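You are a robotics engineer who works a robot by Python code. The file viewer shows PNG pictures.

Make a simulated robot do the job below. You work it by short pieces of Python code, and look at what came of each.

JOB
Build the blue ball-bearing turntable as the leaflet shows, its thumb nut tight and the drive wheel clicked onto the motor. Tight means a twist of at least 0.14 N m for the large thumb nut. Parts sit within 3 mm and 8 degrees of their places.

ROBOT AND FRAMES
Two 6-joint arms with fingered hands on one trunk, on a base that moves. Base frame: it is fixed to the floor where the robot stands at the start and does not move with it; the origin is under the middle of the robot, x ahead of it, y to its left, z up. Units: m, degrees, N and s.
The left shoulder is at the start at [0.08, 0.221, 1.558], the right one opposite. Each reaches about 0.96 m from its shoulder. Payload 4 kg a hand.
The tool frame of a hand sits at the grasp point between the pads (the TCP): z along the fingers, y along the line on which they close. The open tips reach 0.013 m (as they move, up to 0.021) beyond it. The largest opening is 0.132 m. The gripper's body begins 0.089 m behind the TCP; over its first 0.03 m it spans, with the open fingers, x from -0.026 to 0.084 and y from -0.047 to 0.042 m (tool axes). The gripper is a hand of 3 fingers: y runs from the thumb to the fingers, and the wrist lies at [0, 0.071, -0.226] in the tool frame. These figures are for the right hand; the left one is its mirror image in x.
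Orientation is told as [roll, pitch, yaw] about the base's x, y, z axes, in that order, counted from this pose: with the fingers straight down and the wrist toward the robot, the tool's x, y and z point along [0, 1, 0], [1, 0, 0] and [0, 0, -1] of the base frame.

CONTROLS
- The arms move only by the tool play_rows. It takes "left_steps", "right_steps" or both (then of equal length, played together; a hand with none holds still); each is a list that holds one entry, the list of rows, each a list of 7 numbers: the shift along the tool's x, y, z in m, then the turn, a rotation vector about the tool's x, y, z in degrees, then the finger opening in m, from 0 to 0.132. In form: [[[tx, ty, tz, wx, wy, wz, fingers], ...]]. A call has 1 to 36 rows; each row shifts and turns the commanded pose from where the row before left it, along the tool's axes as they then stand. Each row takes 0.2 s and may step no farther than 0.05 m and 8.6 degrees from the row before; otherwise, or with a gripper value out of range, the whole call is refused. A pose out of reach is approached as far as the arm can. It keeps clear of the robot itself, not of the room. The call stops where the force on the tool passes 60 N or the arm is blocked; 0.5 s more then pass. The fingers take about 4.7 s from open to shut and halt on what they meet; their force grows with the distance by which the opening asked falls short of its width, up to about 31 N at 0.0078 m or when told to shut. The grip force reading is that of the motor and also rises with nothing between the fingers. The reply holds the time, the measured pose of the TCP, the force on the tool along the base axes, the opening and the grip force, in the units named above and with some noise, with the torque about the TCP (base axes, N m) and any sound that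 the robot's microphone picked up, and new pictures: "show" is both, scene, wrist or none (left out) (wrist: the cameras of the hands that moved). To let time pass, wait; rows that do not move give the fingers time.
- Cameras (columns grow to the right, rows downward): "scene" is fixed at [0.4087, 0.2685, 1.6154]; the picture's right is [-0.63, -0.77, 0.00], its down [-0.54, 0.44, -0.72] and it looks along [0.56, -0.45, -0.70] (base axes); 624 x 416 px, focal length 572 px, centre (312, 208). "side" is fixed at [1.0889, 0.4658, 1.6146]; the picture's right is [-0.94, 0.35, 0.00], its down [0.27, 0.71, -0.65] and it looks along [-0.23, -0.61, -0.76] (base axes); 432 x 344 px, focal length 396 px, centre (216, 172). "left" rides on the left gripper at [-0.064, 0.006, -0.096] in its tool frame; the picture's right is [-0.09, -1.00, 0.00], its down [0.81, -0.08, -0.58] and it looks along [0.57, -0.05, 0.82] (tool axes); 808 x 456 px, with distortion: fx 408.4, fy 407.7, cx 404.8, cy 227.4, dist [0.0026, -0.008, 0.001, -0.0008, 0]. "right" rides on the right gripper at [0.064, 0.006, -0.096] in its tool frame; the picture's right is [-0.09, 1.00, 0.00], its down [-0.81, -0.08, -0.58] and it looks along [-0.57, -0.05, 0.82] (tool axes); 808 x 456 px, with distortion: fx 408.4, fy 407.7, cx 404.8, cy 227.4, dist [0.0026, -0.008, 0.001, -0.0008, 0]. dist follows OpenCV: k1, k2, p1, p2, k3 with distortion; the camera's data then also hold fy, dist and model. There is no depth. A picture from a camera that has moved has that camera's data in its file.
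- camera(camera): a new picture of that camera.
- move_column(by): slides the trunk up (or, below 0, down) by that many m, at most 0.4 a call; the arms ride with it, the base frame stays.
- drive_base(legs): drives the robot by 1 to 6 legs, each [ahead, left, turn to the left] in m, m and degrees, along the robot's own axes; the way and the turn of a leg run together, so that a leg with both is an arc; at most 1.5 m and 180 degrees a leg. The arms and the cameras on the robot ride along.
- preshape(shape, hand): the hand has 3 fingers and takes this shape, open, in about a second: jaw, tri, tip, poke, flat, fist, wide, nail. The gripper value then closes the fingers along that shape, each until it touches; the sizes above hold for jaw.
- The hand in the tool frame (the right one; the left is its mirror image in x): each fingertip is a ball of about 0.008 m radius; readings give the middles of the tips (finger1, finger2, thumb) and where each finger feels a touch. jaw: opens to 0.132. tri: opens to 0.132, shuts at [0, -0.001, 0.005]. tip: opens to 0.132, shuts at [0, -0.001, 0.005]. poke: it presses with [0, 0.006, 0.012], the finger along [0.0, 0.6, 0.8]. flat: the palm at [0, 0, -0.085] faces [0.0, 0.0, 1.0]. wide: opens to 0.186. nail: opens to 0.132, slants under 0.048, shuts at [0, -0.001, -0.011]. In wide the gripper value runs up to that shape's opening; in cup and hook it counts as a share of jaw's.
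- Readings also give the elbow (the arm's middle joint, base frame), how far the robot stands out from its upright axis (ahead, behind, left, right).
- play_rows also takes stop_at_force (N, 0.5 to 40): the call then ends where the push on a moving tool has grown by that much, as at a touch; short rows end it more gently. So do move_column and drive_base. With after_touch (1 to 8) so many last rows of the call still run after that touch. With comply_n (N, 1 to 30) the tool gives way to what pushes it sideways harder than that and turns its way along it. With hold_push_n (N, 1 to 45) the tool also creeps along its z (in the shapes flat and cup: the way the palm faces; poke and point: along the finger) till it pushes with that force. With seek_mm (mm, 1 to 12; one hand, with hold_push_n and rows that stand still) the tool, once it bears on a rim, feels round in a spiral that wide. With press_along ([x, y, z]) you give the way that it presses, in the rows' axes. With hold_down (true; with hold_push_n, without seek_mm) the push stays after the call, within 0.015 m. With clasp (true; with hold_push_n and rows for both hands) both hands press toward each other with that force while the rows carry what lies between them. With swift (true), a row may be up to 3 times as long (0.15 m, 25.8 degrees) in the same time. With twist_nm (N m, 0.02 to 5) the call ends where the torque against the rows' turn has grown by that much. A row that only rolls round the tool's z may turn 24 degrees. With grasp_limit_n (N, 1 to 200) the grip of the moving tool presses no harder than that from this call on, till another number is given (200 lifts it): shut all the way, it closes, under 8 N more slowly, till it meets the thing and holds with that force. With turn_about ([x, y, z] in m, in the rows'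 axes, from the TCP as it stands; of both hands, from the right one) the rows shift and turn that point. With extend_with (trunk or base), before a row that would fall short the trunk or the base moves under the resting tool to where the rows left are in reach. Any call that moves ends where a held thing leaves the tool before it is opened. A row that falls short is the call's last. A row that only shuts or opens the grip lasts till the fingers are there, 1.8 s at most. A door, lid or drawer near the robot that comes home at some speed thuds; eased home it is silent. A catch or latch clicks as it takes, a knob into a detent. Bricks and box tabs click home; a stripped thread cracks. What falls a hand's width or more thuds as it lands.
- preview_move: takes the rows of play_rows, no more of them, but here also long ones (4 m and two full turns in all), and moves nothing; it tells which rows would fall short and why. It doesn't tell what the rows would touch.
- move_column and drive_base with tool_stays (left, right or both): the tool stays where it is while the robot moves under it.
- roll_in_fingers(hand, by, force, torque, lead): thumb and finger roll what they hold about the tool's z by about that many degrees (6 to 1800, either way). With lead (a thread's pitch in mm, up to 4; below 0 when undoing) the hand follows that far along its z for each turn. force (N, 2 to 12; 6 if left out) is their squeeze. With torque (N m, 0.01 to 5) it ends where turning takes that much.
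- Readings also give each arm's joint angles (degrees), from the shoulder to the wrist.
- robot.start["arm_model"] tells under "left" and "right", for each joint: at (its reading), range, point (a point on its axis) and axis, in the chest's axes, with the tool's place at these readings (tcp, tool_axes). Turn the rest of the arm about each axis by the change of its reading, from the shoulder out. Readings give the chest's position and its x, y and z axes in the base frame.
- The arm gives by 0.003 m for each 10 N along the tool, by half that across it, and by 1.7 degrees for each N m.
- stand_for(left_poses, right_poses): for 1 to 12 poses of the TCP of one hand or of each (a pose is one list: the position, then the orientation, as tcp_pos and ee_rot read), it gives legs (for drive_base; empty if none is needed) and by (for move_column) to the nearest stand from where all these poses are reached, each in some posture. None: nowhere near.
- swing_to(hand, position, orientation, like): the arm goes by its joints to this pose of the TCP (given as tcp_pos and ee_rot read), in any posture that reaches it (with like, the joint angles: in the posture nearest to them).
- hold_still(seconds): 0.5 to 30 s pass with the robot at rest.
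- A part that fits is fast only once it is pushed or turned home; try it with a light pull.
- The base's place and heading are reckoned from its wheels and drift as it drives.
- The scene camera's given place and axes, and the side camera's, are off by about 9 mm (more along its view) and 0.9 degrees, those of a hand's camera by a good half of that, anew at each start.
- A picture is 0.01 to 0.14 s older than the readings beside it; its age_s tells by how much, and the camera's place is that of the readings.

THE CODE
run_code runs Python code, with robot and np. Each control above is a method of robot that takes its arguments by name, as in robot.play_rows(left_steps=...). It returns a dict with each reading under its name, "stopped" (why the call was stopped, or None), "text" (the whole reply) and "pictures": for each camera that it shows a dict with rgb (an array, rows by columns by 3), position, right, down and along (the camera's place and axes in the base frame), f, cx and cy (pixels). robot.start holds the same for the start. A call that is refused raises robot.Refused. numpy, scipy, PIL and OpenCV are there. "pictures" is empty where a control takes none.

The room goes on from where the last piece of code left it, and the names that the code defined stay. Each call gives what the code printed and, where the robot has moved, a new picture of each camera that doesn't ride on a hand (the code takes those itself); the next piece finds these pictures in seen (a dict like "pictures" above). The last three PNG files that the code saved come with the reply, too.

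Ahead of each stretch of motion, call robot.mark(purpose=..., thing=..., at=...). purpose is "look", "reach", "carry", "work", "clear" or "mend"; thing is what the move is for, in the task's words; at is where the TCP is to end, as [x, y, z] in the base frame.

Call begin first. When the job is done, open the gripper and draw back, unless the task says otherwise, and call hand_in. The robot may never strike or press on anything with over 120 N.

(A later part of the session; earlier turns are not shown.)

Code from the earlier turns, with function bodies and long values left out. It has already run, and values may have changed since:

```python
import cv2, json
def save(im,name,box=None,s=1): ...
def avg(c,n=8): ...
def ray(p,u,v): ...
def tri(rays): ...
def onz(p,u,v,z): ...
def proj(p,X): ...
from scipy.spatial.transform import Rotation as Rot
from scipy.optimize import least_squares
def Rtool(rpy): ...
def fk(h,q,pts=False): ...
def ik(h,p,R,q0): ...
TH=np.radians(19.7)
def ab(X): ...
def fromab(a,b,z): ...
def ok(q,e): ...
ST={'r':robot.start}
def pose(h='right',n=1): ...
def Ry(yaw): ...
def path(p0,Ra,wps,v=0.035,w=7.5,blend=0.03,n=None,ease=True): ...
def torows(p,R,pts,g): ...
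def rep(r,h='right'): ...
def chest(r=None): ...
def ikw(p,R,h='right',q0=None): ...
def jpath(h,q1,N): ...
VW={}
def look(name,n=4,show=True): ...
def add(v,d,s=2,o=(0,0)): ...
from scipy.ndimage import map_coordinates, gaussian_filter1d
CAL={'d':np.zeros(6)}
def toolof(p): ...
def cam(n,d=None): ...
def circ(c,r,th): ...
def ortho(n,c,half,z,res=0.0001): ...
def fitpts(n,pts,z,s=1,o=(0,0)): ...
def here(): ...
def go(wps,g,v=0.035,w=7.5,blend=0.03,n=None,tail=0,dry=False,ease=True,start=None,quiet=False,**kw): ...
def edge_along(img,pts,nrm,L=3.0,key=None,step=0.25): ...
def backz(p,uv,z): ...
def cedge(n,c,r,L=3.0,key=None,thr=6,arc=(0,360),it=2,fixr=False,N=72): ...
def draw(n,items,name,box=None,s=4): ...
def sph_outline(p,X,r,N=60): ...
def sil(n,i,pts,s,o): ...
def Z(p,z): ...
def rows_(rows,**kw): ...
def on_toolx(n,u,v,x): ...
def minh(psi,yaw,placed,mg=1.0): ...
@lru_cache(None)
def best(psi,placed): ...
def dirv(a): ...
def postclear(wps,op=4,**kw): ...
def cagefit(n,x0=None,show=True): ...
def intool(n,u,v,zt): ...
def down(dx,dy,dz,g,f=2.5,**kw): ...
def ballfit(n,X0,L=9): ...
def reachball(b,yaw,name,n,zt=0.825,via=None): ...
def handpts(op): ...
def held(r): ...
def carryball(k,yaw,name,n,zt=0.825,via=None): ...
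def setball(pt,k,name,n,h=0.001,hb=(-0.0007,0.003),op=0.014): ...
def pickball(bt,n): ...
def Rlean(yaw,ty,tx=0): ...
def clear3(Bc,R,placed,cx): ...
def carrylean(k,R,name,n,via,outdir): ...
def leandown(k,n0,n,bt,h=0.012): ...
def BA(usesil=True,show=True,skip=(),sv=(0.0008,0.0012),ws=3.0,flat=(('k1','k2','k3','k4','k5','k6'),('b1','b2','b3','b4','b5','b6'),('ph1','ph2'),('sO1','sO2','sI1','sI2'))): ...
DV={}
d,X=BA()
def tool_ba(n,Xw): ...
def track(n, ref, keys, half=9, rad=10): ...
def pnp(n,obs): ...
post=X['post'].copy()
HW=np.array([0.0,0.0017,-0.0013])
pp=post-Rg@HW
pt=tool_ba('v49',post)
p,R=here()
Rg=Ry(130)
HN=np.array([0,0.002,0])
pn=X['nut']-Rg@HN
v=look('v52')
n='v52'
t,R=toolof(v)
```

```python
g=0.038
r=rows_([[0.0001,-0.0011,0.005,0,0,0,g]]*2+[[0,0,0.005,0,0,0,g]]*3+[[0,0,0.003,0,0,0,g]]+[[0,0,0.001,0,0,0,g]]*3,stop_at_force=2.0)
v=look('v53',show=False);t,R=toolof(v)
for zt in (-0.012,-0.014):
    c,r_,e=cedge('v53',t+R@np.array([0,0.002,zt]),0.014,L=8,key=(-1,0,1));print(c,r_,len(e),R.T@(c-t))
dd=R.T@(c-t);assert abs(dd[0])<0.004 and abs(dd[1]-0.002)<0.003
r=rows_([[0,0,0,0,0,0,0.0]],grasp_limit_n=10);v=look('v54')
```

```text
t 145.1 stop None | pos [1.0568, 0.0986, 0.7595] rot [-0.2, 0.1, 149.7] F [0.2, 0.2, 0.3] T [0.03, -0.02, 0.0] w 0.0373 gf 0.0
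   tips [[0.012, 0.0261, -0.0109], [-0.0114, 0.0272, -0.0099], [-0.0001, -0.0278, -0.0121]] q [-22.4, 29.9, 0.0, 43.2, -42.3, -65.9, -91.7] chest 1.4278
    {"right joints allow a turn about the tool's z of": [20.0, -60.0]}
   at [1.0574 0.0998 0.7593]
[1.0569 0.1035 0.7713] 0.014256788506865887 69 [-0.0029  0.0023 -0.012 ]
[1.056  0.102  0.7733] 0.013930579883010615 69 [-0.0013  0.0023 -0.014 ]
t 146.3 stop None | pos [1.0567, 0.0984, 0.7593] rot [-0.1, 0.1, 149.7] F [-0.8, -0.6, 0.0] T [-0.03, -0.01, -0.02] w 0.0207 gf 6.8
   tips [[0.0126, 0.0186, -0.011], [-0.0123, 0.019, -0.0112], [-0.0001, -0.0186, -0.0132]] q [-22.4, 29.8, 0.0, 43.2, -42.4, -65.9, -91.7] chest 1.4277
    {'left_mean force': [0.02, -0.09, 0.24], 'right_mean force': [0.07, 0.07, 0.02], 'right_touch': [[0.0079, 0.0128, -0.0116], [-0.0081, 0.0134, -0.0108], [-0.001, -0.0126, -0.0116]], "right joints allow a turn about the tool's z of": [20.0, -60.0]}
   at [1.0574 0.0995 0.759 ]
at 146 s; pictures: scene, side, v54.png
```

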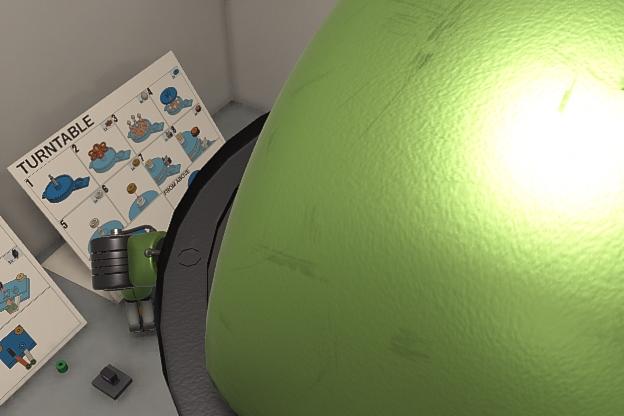

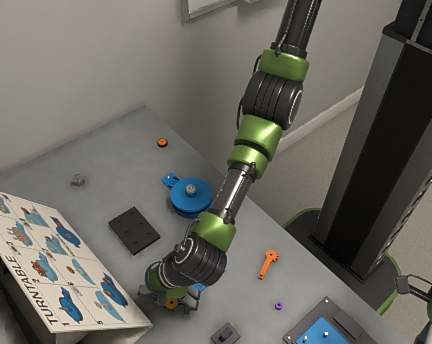

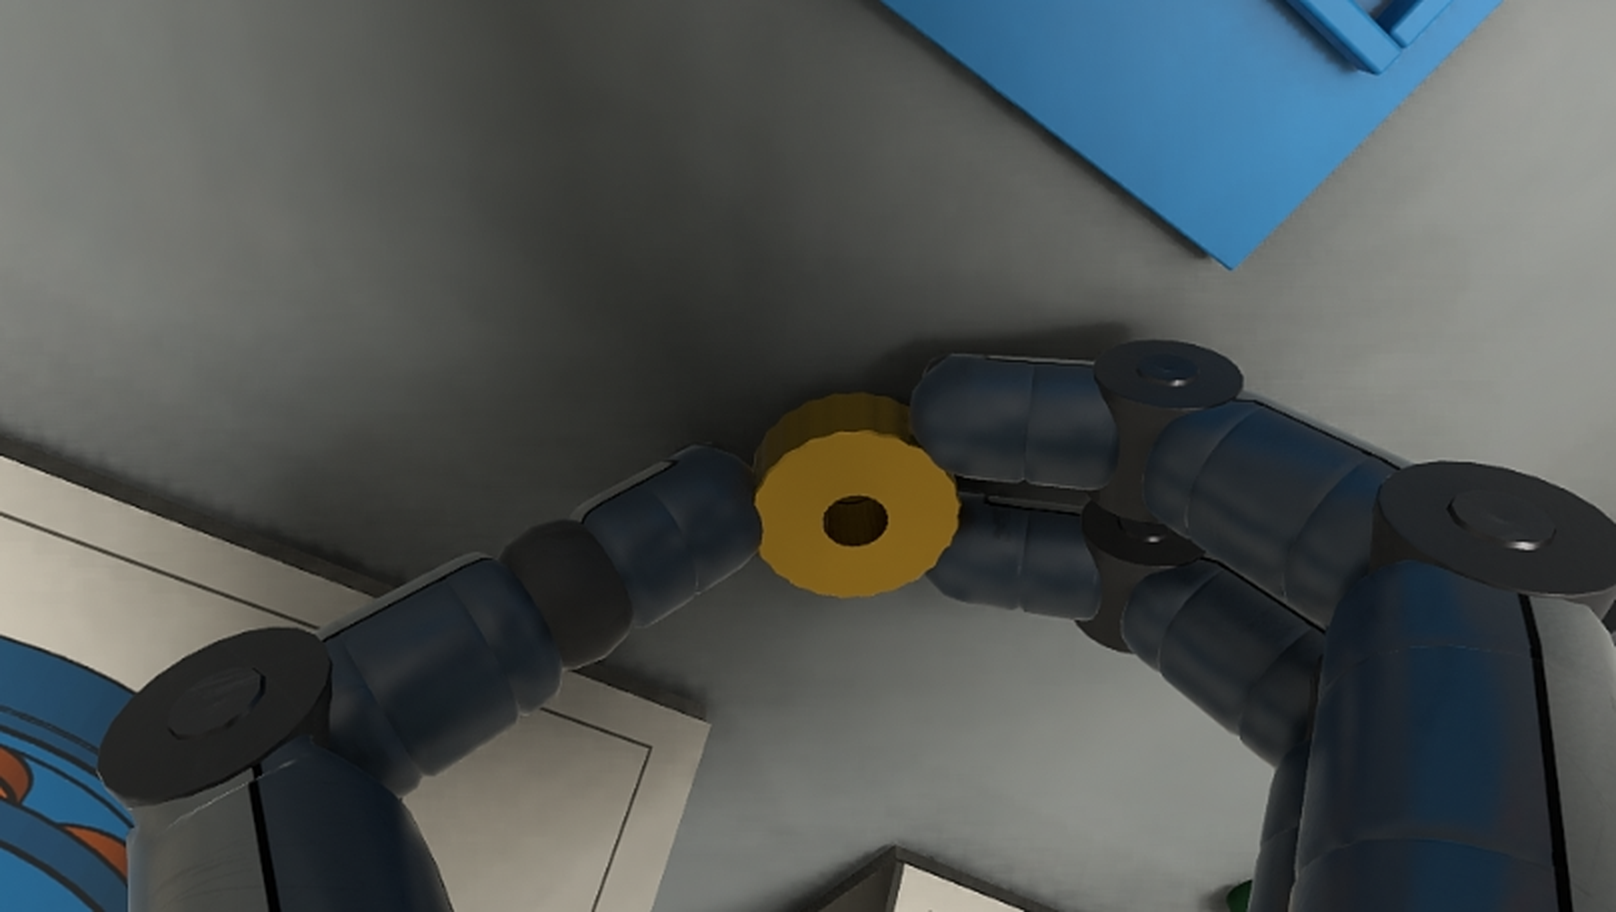

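```python
for n in ['v20','v10','v33','v28']:
    p=cam(n,CAL['d']+DV.get(n,np.zeros(6)));dv_=p['position']-post;dv_[2]=0;dv_/=np.linalg.norm(dv_)
    zs=np.arange(0.8205,0.8315,0.00005);uv=proj(p,np.array([Z(post+0.004*dv_,z) for z in zs]))-0.5
    pr_=np.mean([map_coordinates(p['rgb'].mean(2),[uv[:,1],uv[:,0]+k],order=3) for k in (-2,-1,0,1,2)],0);pr_=(pr_-gaussian_filter1d(pr_,25))*np.hanning(len(zs))
    ps=np.arange(0.8,3,0.01);print(n,ps[np.argmax([abs(np.sum(pr_*np.exp(2j*np.pi*zs*1000/q))) for q in ps])])
HN=np.array([-0.001,0.0021,-0.0018]);p,R=here();Rg=Ry(155);pp=post-Rg@HN
robot.mark(purpose='carry',thing='large thumb nut',at=list(Z(pp,0.829)))
r=go([(Z(p,0.81),Ry(131)),(Z(0.4*p+0.6*pp,0.86),Ry(146)),(Z(pp,0.858),Rg),(Z(pp,0.841),Rg)],0.0,v=0.028,blend=0.035);v=look('v55')
```

```text
v20 1.2600000000000005
v10 2.9600000000000017
v33 1.2500000000000004
v28 1.4400000000000006
t 149.8 stop None | pos [0.9216, -0.1582, 0.84] rot [-0.2, -0.4, 174.8] F [0.9, 0.9, -1.0] T [0.0, -0.01, 0.01] w 0.0196 gf 10.4
   tips [[0.0116, 0.0171, -0.0109], [-0.0117, 0.0178, -0.0104], [0.0, -0.0179, -0.0122]] q [3.5, -17.8, 0.0, 115.4, -15.5, -60.9, -155.0] chest 1.4289
    {'right_touch': [[0.0072, 0.0128, -0.0115], [-0.0075, 0.0146, -0.011], [-0.0009, -0.0122, -0.0125]], "right joints allow a turn about the tool's z of": [90.0, -10.0]}
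   rows 15 at [ 0.9223 -0.156   0.8409] err mm [-2.1  1.  -0.1] deg [0.17 0.38 0.01]
at 150 s; pictures: scene, side, v55.png
```

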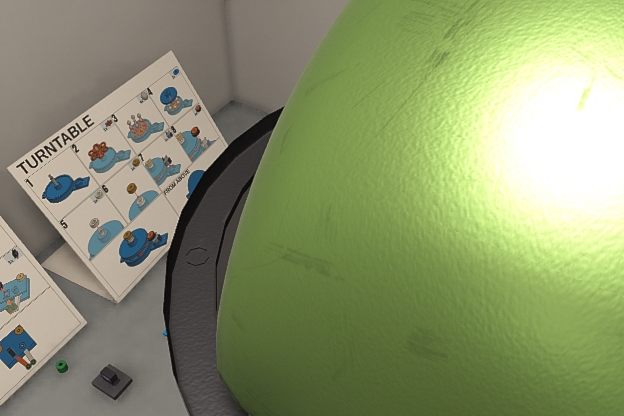

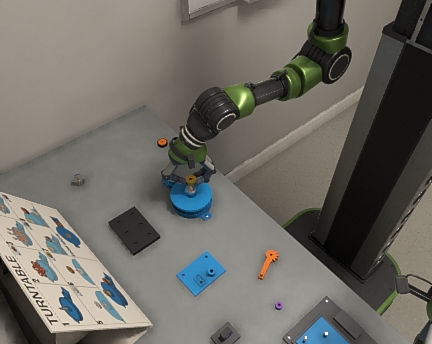

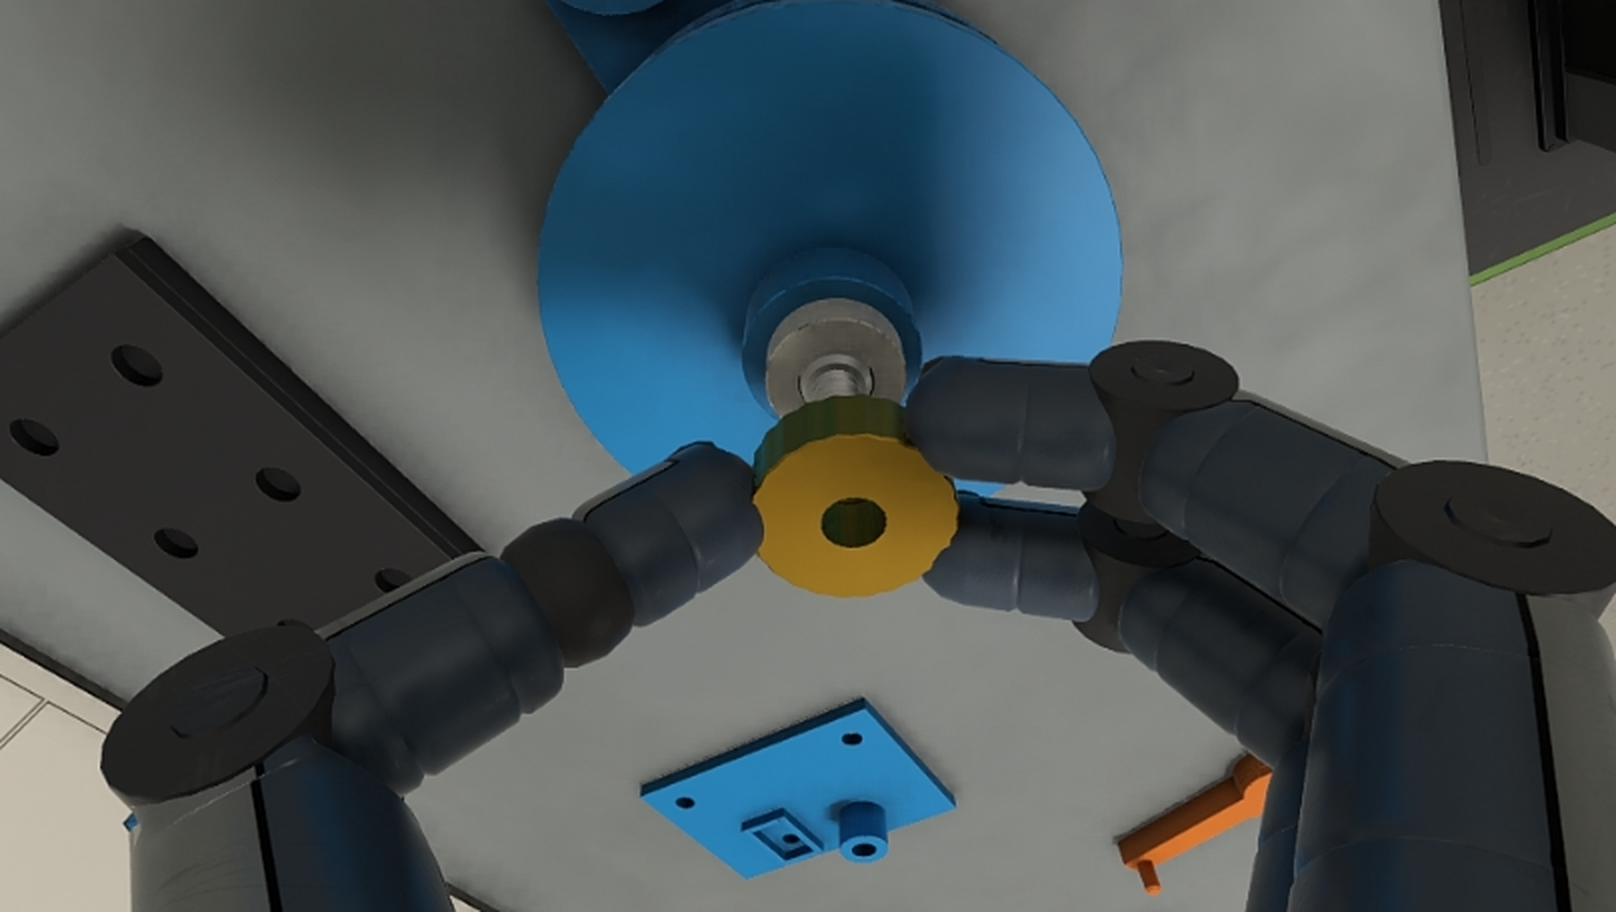

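```python
def fit3(n,c0,rad,L=6,key=None,thr=8,N=120,far=None):
    c,r_,e=cedge(n,c0,rad,L=L,key=key,thr=thr,N=N);p=cam(n)
    if far is not None:
        Xe=backz(p,e,c[2]);out=(Xe-c)/r_;tc=p['position']-Xe;tc/=np.linalg.norm(tc,axis=1)[:,None];e=e[np.sum(out*tc,1)<far]
    s=least_squares(lambda x:(np.linalg.norm((backz(p,e,x[2])-x)[:,:2],axis=1)-rad)/0.0003,c,x_scale=1e-3,loss='cauchy',f_scale=0.5)
    t,R=toolof(VW[n]);return R.T@(s.x-t),len(e)
for n in ['v49','v50','v51','v55']:
    t,R=toolof(VW[n]);a,k=fit3(n,Z(post,0.797),0.055,key=(1,0,-1),far=0.0);print(n,'platter',a,k,'-> tip',a+R.T@[0,0,0.036])
print(fit3('v55',Z(post,0.819),0.012,key=(-1,0,0.5),far=0.1))
print('nut',fit3('v55',t+R@np.array([-0.001,0.002,-0.0135]),0.014,key=(-1,0,0.3)),fit3('v55',t+R@np.array([-0.001,0.002,-0.0135]),0.0043,key=(1,0,0)))
pnp('v55',track('v55','v8',['ph1','ph2','pc1','pc2','pc3','pc4']));print(tool_ba('v55',post))
```

```text
v49 platter [-0.0001  0.001   0.0456] 52 -> tip [0.     0.001  0.0096]
v50 platter [-0.001   0.0012  0.0136] 61 -> tip [-0.0009  0.0012 -0.0224]
v51 platter [-0.0013  0.002   0.0131] 62 -> tip [-0.0012  0.0021 -0.0229]
v55 platter [-0.0011  0.0002  0.0436] 54 -> tip [-0.0012  0.0004  0.0076]
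(array([-0.0009,  0.0006,  0.0217]), 35)
nut (array([-0.0021,  0.0019, -0.014 ]), 83) (array([-0.0008,  0.0019, -0.016 ]), 120)
pnp ['ph1', 'ph2', 'pc1', 'pc2', 'pc4'] [ 0.53 -0.36 -0.22  0.02 -0.2   0.08] res [ 0.1  0.1 -0.3 -0.1  0.1 -0.1 -0.   0.1  0.  -0. ]
[-0.0007  0.0003  0.0084]
at 150 s; pictures: none, as the robot has not moved
```

```python
t,R=here();w=R.T@np.array([-0.12,-0.4,0])
r=rows_([[0.0005,-0.001,0.002,*(w*0.6),0],[0.0003,-0.0005,0.003,*(w*0.4),0],[0,0,0.003,0,0,0,0]]+[[0,0,0.0012,0,0,0,0]]*9,stop_at_force=3)
v=look('v56');t,R=toolof(v);a,k=fit3('v56',Z(post,0.797),0.055,key=(1,0,-1),far=0.0);print('tip',a+R.T@[0,0,0.036])
print('nut',fit3('v56',t+R@np.array([-0.001,0.002,-0.0135]),0.014,key=(-1,0,0.3)))
```

```text
t 152.2 stop stopped in row 9 (right hand): the force on the tool changed by as much as was asked; the commanded pose now lies on the row's line, as far along as the tool got | pos [0.9256, -0.1587, 0.8286] rot [0.1, -0.1, 174.8] F [-1.1, 0.7, -1.0] T [-0.03, -0.04, 0.0] w 0.0203 gf 9.8
   tips [[0.0116, 0.0171, -0.0109], [-0.0117, 0.0178, -0.0104], [-0.0002, -0.0181, -0.0132]] q [3.3, -17.6, 0.0, 113.1, -16.5, -58.7, -154.1] chest 1.4288
    {'right_touch': [[0.0066, 0.014, -0.0116], [-0.0077, 0.0136, -0.0109], [-0.001, -0.0116, -0.0126]], "right joints allow a turn about the tool's z of": [90.0, -10.0], 'stopped in row 9 (right hand)': "the force on the tool changed by as much as was asked; the commanded pose now lies on the row's line, as far along as the tool got"}
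   at [ 0.9245 -0.1576  0.8281]
tip [-0.0014  0.0025 -0.005 ]
nut (array([-0.0009,  0.002 , -0.0156]), 73)
at 152 s; pictures: scene, side, v56.png
```

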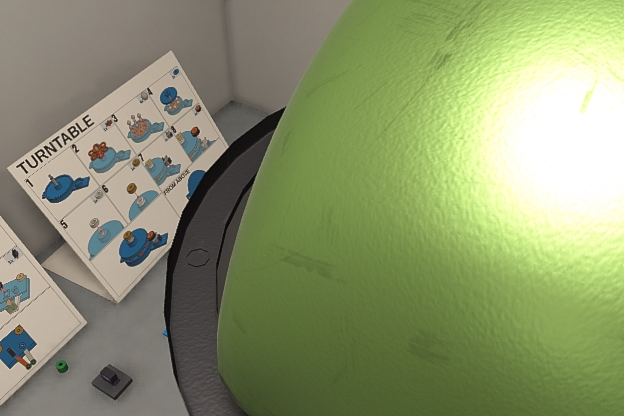

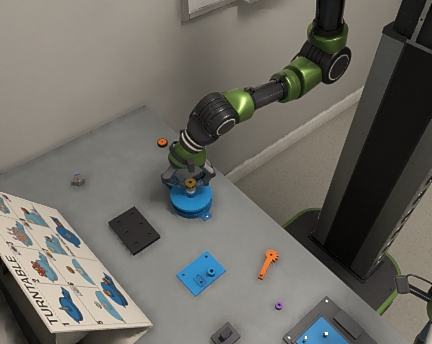

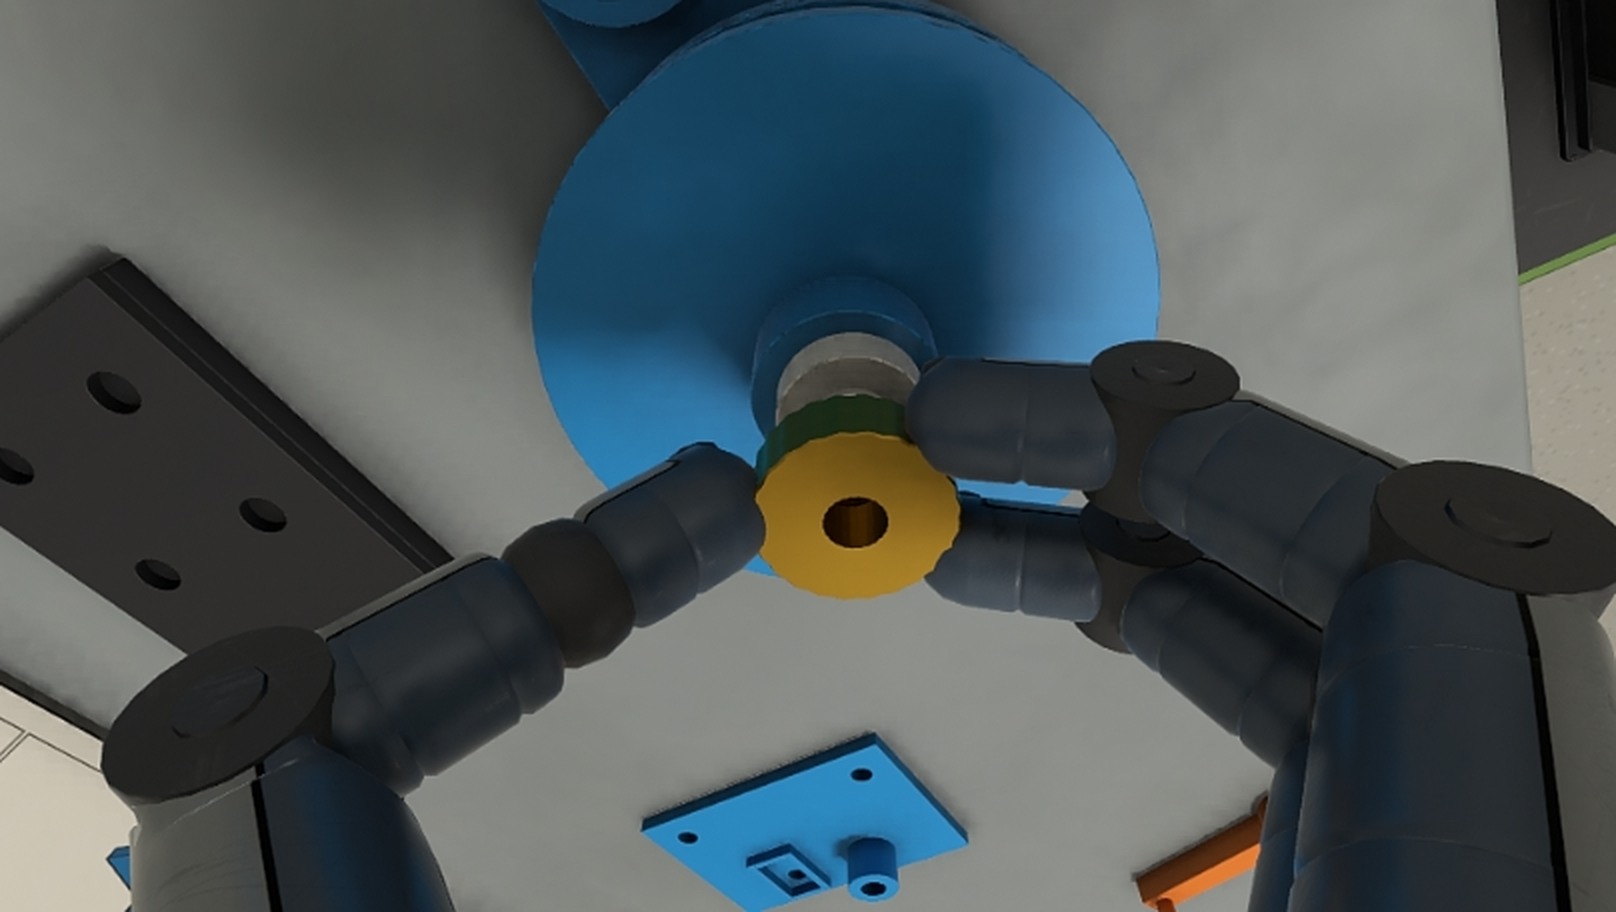

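```python
p,R=here();robot.mark(purpose='work',thing='large thumb nut',at=list(Z(p,0.817)))
r=rows_([[0,0,0,0,0,0,0]]*2+[[0,0,0,0,0,a,0] for a in (4,7,8,8,8,8,7,4)],hold_push_n=3,turn_about=[-0.0014,0.0022,0],twist_nm=0.2)
def nutstate(n,show=True):
    v=look(n,show=show);t,R=toolof(v);a,k=fit3(n,Z(post,0.797),0.055,key=(1,0,-1),far=0.0);tip=a+R.T@[0,0,0.036];print('tip',tip,k)
    im=v['rgb'];m=((im[...,0]-im[...,2]>55)&(im[...,0]>80)).astype('uint8');m[:150]=0;m[350:]=0;m[:,:330]=0;m[:,530:]=0
    cs,h=cv2.findContours(m,cv2.RETR_EXTERNAL,cv2.CHAIN_APPROX_NONE);c=max(cs,key=cv2.contourArea)[:,0]+0.5;low=c[c[:,1]>c[:,1].max()-1].mean(0)+[0,0.5]
    q=on_toolx(n,low[0],low[1],tip[0]-0.014);print('nut top z tool',round(q[2],4),'over tip',round(tip[2]-q[2],4));return tip,q[2]
nutstate('v57')
```

```text
t 154.7 stop None | pos [0.9218, -0.159, 0.8231] rot [-0.2, 0.3, 120.9] F [-1.3, 1.3, 1.2] T [0.03, -0.06, 0.04] w 0.0205 gf 10.0
   tips [[0.0124, 0.0173, -0.0123], [-0.012, 0.0195, -0.0106], [-0.0002, -0.0181, -0.0132]] q [-4.4, -10.3, 0.0, 106.1, -40.0, -90.1, -98.4] chest 1.4288
    {'right_touch': [[0.0076, 0.0125, -0.0124], [-0.0081, 0.0138, -0.0102], [-0.0006, -0.0121, -0.0129]], "right joints allow a turn about the tool's z of": [40.0, -60.0]}
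   at [ 0.9233 -0.1586  0.8234]
tip [-0.0017  0.0019 -0.0098] 37
nut top z tool -0.0154 over tip 0.0056
at 155 s; pictures: scene, side, v57.png
```

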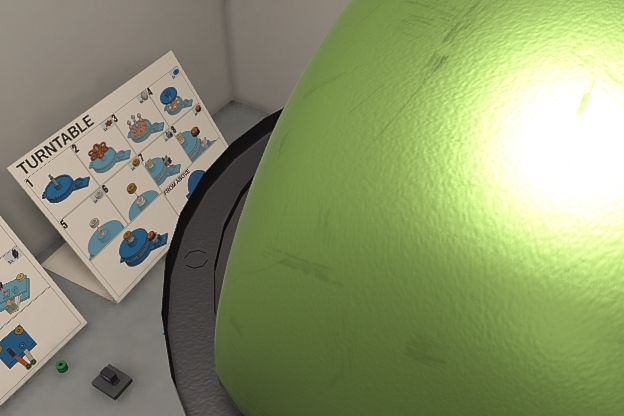

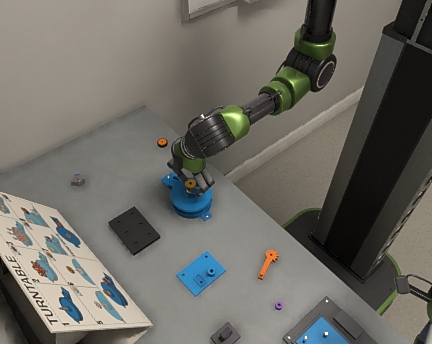

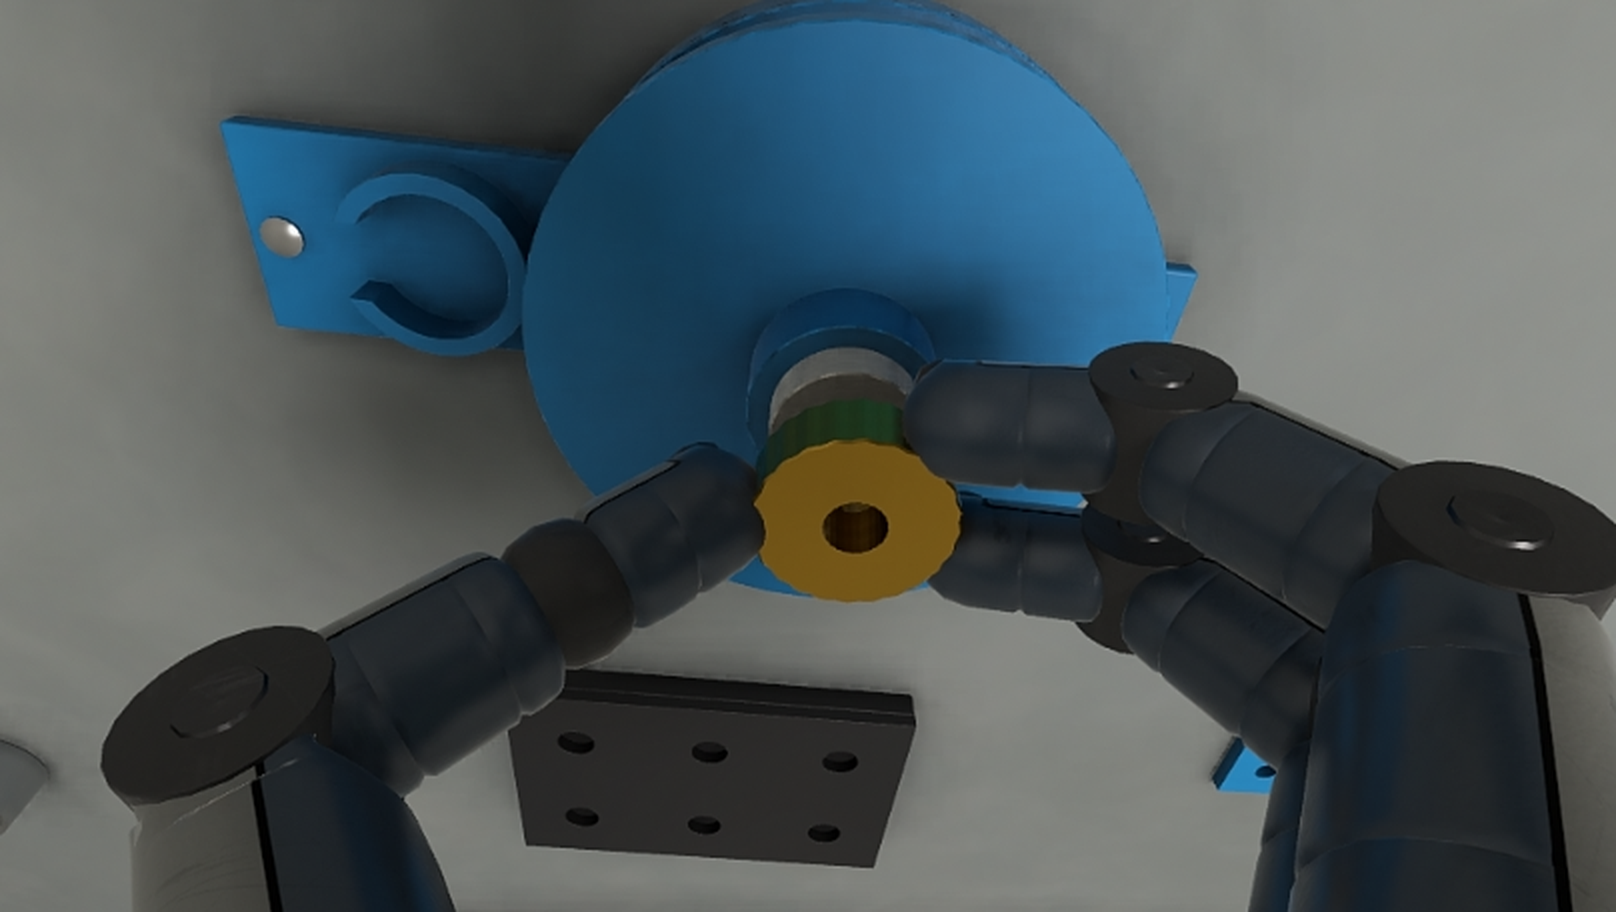

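```python
r=robot.roll_in_fingers(hand='right',by=720,force=8,torque=0.2,lead=1.25);rep(r)
nutstate('v58')
```

```text
t 218.3 stop None | pos [0.9223, -0.1583, 0.8196] rot [-0.7, 0.5, 101.3] F [0.3, 0.1, 0.5] T [0.0, 0.0, -0.01] w 0.029 gf 0.1
   tips [[0.0121, 0.0214, -0.0102], [-0.0121, 0.0236, -0.0095], [0.0009, -0.0245, -0.0117]] q [-4.7, -6.8, 0.0, 102.1, -40.5, -102.1, -82.5] chest 1.4289
    {'left_mean force': [0.03, 0.13, 0.02], 'right_mean force': [-0.66, 0.25, -0.23], 'fingers rolled': 600.0, 'strokes': 10}
tip [-0.0004  0.0011 -0.0137] 43
nut top z tool -0.0171 over tip 0.0034
at 218 s; pictures: scene, side, v58.png
```

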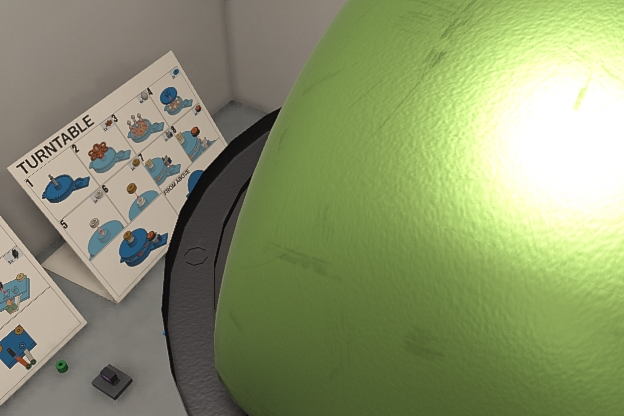

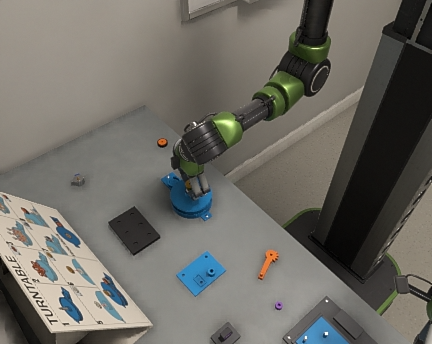

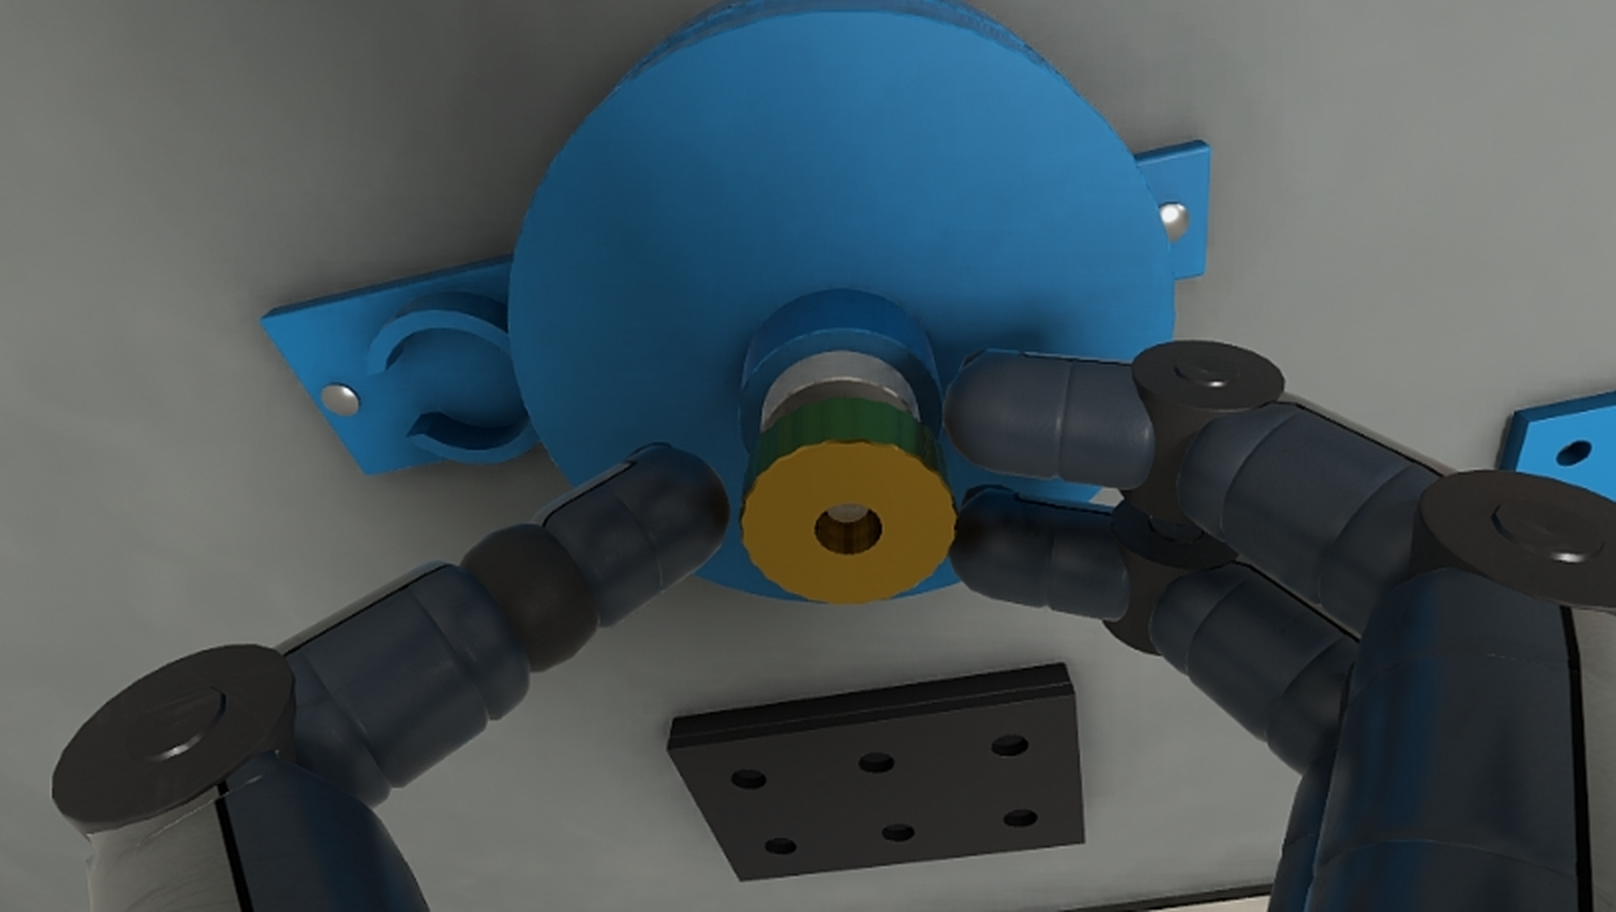

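```python
print(ST['r']['text'][-420:])
for n in ['v58']:
    save(VW[n]['rgb'],'a.png',(360,135,490,310),7)
    print(on_toolx(n,843/2,381/2,-0.0004+0.012),on_toolx(n,843/2,398/2,-0.0004+0.014),on_toolx(n,845/2,441/2,-0.0004+0.014),on_toolx(n,842/2,352/2,-0.0004+0.012))
```

```text
0.0245, -0.0117]]
right_joint angles: [-4.7, -6.8, 0.0, 102.1, -40.5, -102.1, -82.5]
right_elbow: [0.5921, -0.232, 1.0503]
trunk travel left (down, up): [-0.681, 0.159]
robot x, y, heading: [0.4483, -0.0473, 20.1]
stands out: [0.525, 0.29, 0.375, 0.344]
chest position: [0.4483, -0.0492, 1.4289]
chest axes: [[0.9391, 0.3436, -0.0012], [-0.3436, 0.9391, -0.0001], [0.0011, 0.0005, 1.0]]
fingers rolled: 600.0
strokes: 10
[0.0116 0.0019 0.0002] [ 0.0136  0.0017 -0.0077] [ 0.0136  0.0016 -0.0177] [0.0116 0.002  0.0087]
at 218 s; pictures: a.png
```

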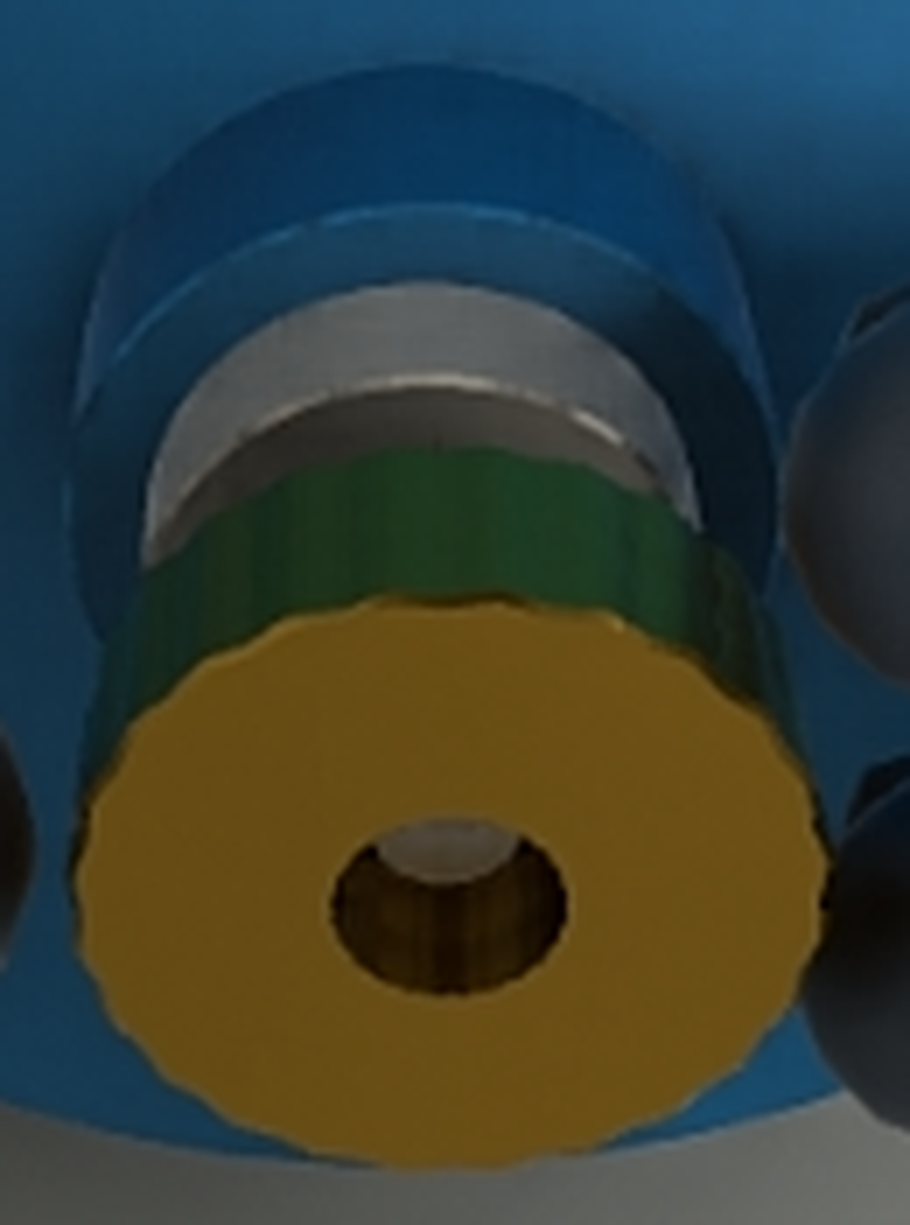

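```python
p,R=here()
for up in (0.11,0.13,0.15):
    q=np.array(ST['r']['right_joint angles']);out=[]
    for yaw in list(range(80,170,10))+list(range(160,-171,-10)):
        q,e=ikw(post*[1,1,0]+[0,0,0.8205-up],Ry(yaw),q0=q);out.append((yaw,q.copy(),e))
    print(up,[(y,int(q[3]),int(q[5]),int(q[6])) for y,q,e in out[9:] if y%40==0],max(e for y,q,e in out))
```

```text
0.11 [(160, 90, -38, -153), (120, 86, -63, -101), (80, 79, -89, -70), (40, 72, -107, -40), (0, 68, -115, -6), (-40, 70, -111, 28), (-80, 76, -96, 60), (-120, 84, -73, 89), (-160, 89, -45, 130)] 3.9794704444362854e-07
0.13 [(160, 86, -35, -152), (120, 82, -60, -99), (80, 74, -86, -68), (40, 67, -103, -38), (0, 63, -111, -5), (-40, 65, -107, 27), (-80, 71, -93, 57), (-120, 79, -70, 87), (-160, 85, -42, 128)] 1.474350564653339e-07
0.15 [(160, 81, -32, -150), (120, 77, -58, -96), (80, 69, -83, -65), (40, 61, -100, -36), (0, 56, -106, -5), (-40, 59, -103, 25), (-80, 66, -90, 55), (-120, 74, -67, 84), (-160, 80, -39, 125)] 2.5576966664229923e-07
at 218 s; pictures: none, as the robot has not moved
```

```python
r=robot.move_column(by=0.15,tool_stays='right');rep(r)
tip,zt=nutstate('v59')
```

```text
t 221.0 stop None | pos [0.9223, -0.1578, 0.8182] rot [-0.7, 0.5, 101.3] F [1.3, -0.2, -0.1] T [-0.03, -0.04, 0.02] w 0.0293 gf 0.0
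   tips [[0.0118, 0.0229, -0.0116], [-0.0121, 0.0236, -0.0095], [0.0009, -0.0245, -0.0117]] q [-4.7, -1.0, 0.0, 70.0, -39.9, -81.9, -65.7] chest 1.5777
tip [-0.0003  0.0012 -0.0145] 45
nut top z tool -0.0178 over tip 0.0033
at 221 s; pictures: scene, side, v59.png
```

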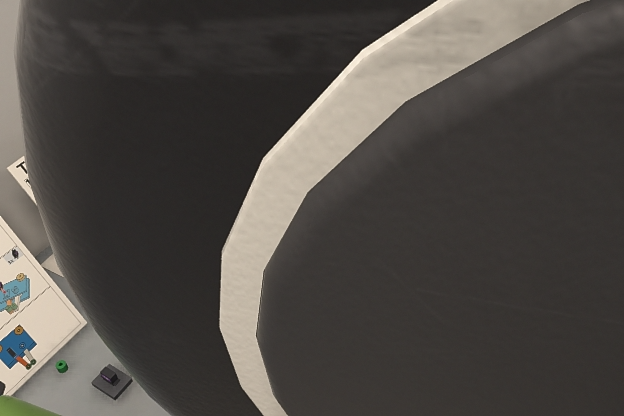

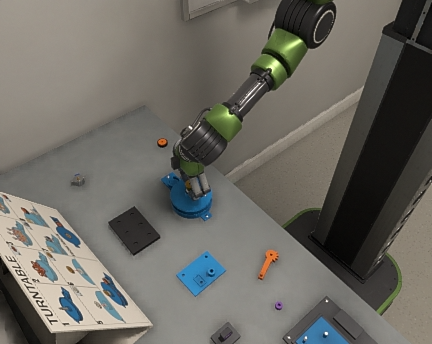

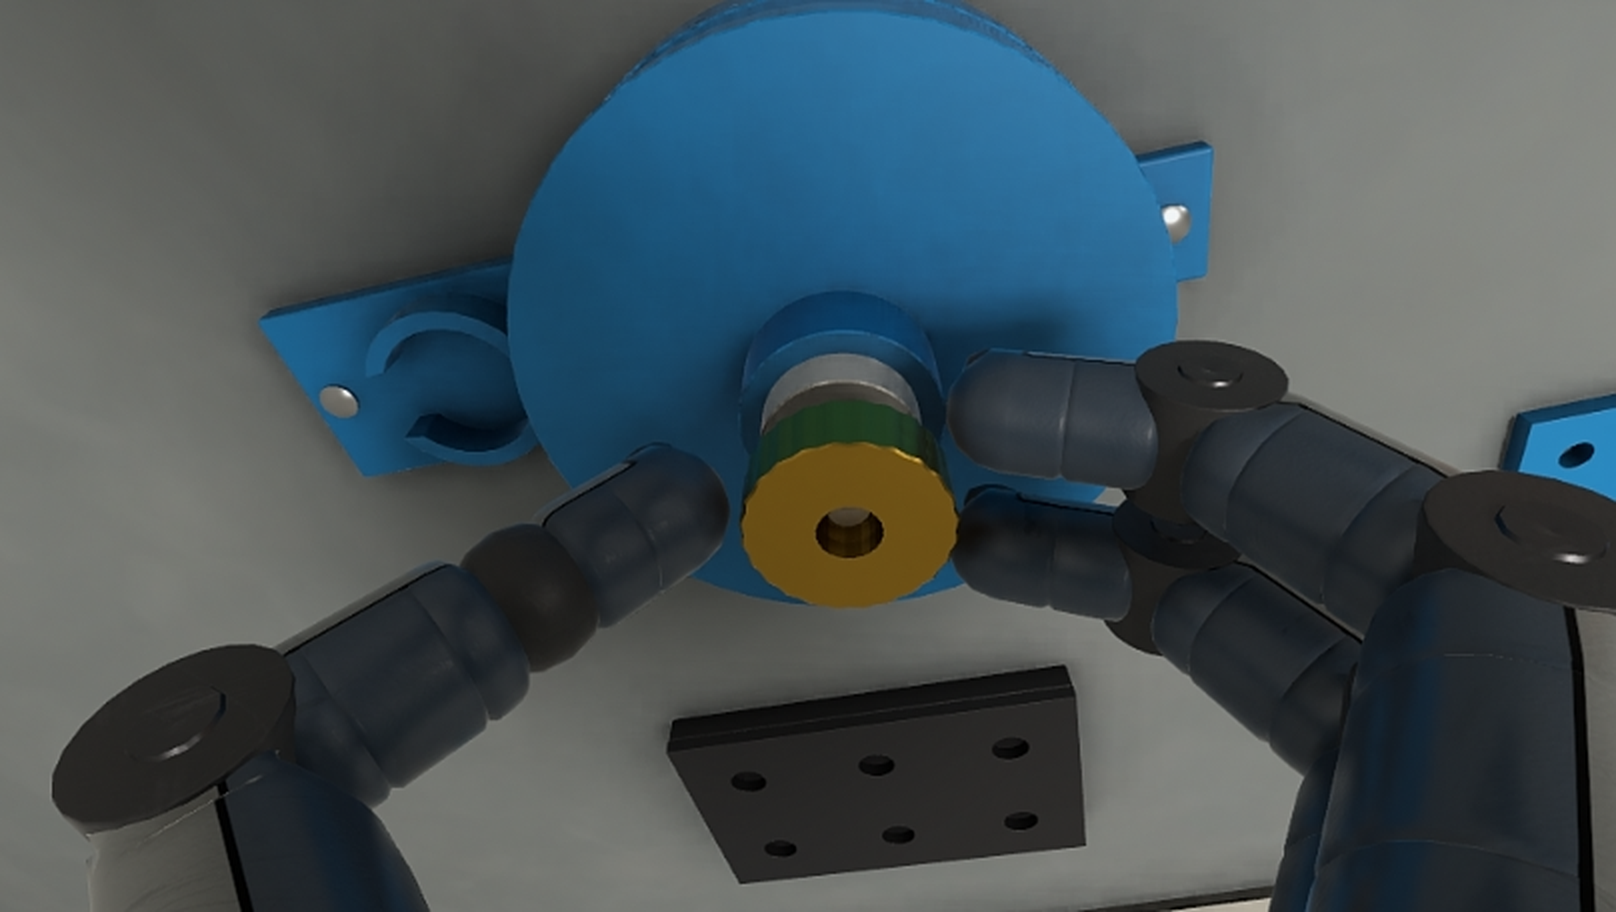

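```python
CN=np.array([-0.0004,0.0017,0])
def yawnow():
    t,R=here();return (np.degrees(np.arctan2(R[1,1],R[0,1])-TH)+185)%360-185
def turnrows(total,g,step=16,lead=0.00125,extra=(0,0,0)):
    N=max(3,int(np.ceil(abs(total)/step+1.4)));w=np.ones(N);w[0]=w[-1]=0.45
    if N>4: w[1]=w[-2]=0.85
    rows=[]
    for a in w/w.sum()*total:
        Rz=Rot.from_rotvec([0,0,np.radians(a)]).as_matrix();s=CN-Rz@CN+[0,0,lead*a/360];rows.append([*s,0,0,a,g])
    return rows
def gripnut(tip,zt,lim=7):
    t,R=here();zw=R.T@np.array([0,0,-1.0]);w=np.degrees(np.cross([0,0,1],zw))
    if np.linalg.norm(w)<0.45: w=w*0
    d=np.r_[tip[:2]-CN[:2],zt+0.016]
    rows=[[*(d*0.5),*(w*0.5),0.0]]*2 if np.linalg.norm(d)>0.0008 or w.any() else []
    return rows_(rows+[[0,0,0,0,0,0,0.0]]*(2 if rows else 1),grasp_limit_n=lim)
rows=turnrows(yawnow()+172,0.0);print(len(rows),robot.preview_move(right_steps=[[[float(x) for x in q] for q in rows]])['text'][:300])
```

```text
18 every row is in reach
right fingertips at the last pose, as now bent (base frame): [[0.91, -0.177, 0.828], [0.898, -0.156, 0.827], [0.946, -0.145, 0.83]]
at 221 s; pictures: scene, side
```

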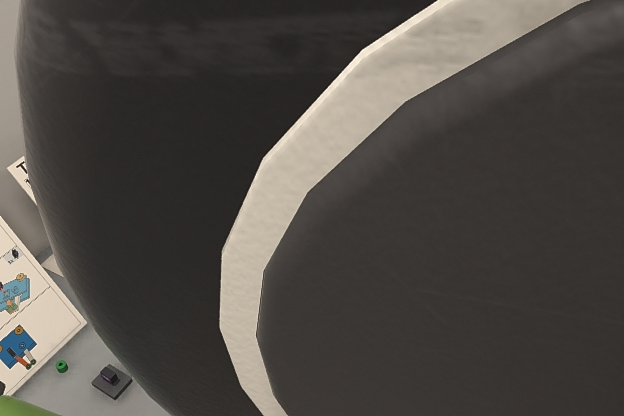

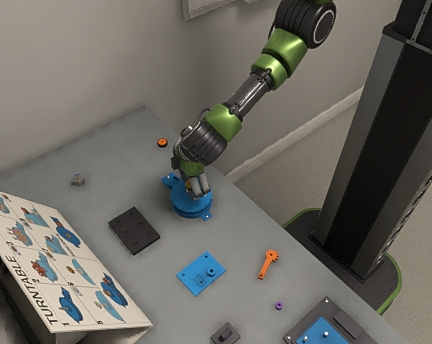

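```python
r=gripnut(tip,zt)
try:
    r=rows_(turnrows(yawnow()+172,0.0),twist_nm=0.2)
except robot.Refused as e: print('refused',e)
tip,zt=nutstate('v60')
```

```text
t 222.9 stop None | pos [0.9231, -0.1602, 0.8204] rot [-0.2, 0.0, 101.3] F [0.6, -1.8, -2.1] T [0.03, -0.02, -0.01] w 0.0202 gf 7.0
   tips [[0.0117, 0.0183, -0.0112], [-0.012, 0.0177, -0.011], [-0.0001, -0.0189, -0.0116]] q [-4.1, -1.0, 0.0, 70.5, -39.2, -82.1, -66.9] chest 1.5775
    {'left_mean force': [-0.08, -0.02, -0.09], 'right_mean force': [-0.49, 0.17, -0.29], 'right_touch': [[0.0076, 0.0129, -0.0107], [-0.0089, 0.0119, -0.0114], [0.0015, -0.0111, -0.0122]], "right joints allow a turn about the tool's z of": [260.0, -80.0]}
   at [ 0.9226 -0.158   0.8201]
t 227.0 stop None | pos [0.9229, -0.1571, 0.8207] rot [-0.3, 0.4, -152.2] F [-2.6, -0.3, -0.2] T [-0.06, 0.0, 0.03] w 0.0195 gf 7.4
   tips [[0.0122, 0.0179, -0.01], [-0.012, 0.0177, -0.011], [-0.0001, -0.0189, -0.0116]] q [11.7, -12.0, 0.0, 81.1, 23.7, -32.8, 144.8] chest 1.5789
    {'right_touch': [[0.0079, 0.0135, -0.0099], [-0.0084, 0.0131, -0.0105], [0.0005, -0.0121, -0.0126]], "right joints allow a turn about the tool's z of": [10.0, -340.0]}
   at [ 0.9242 -0.1548  0.8199]
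tip [-0.0002  0.002  -0.0133] 55
nut top z tool -0.0165 over tip 0.0032
at 227 s; pictures: scene, side, v60.png
```

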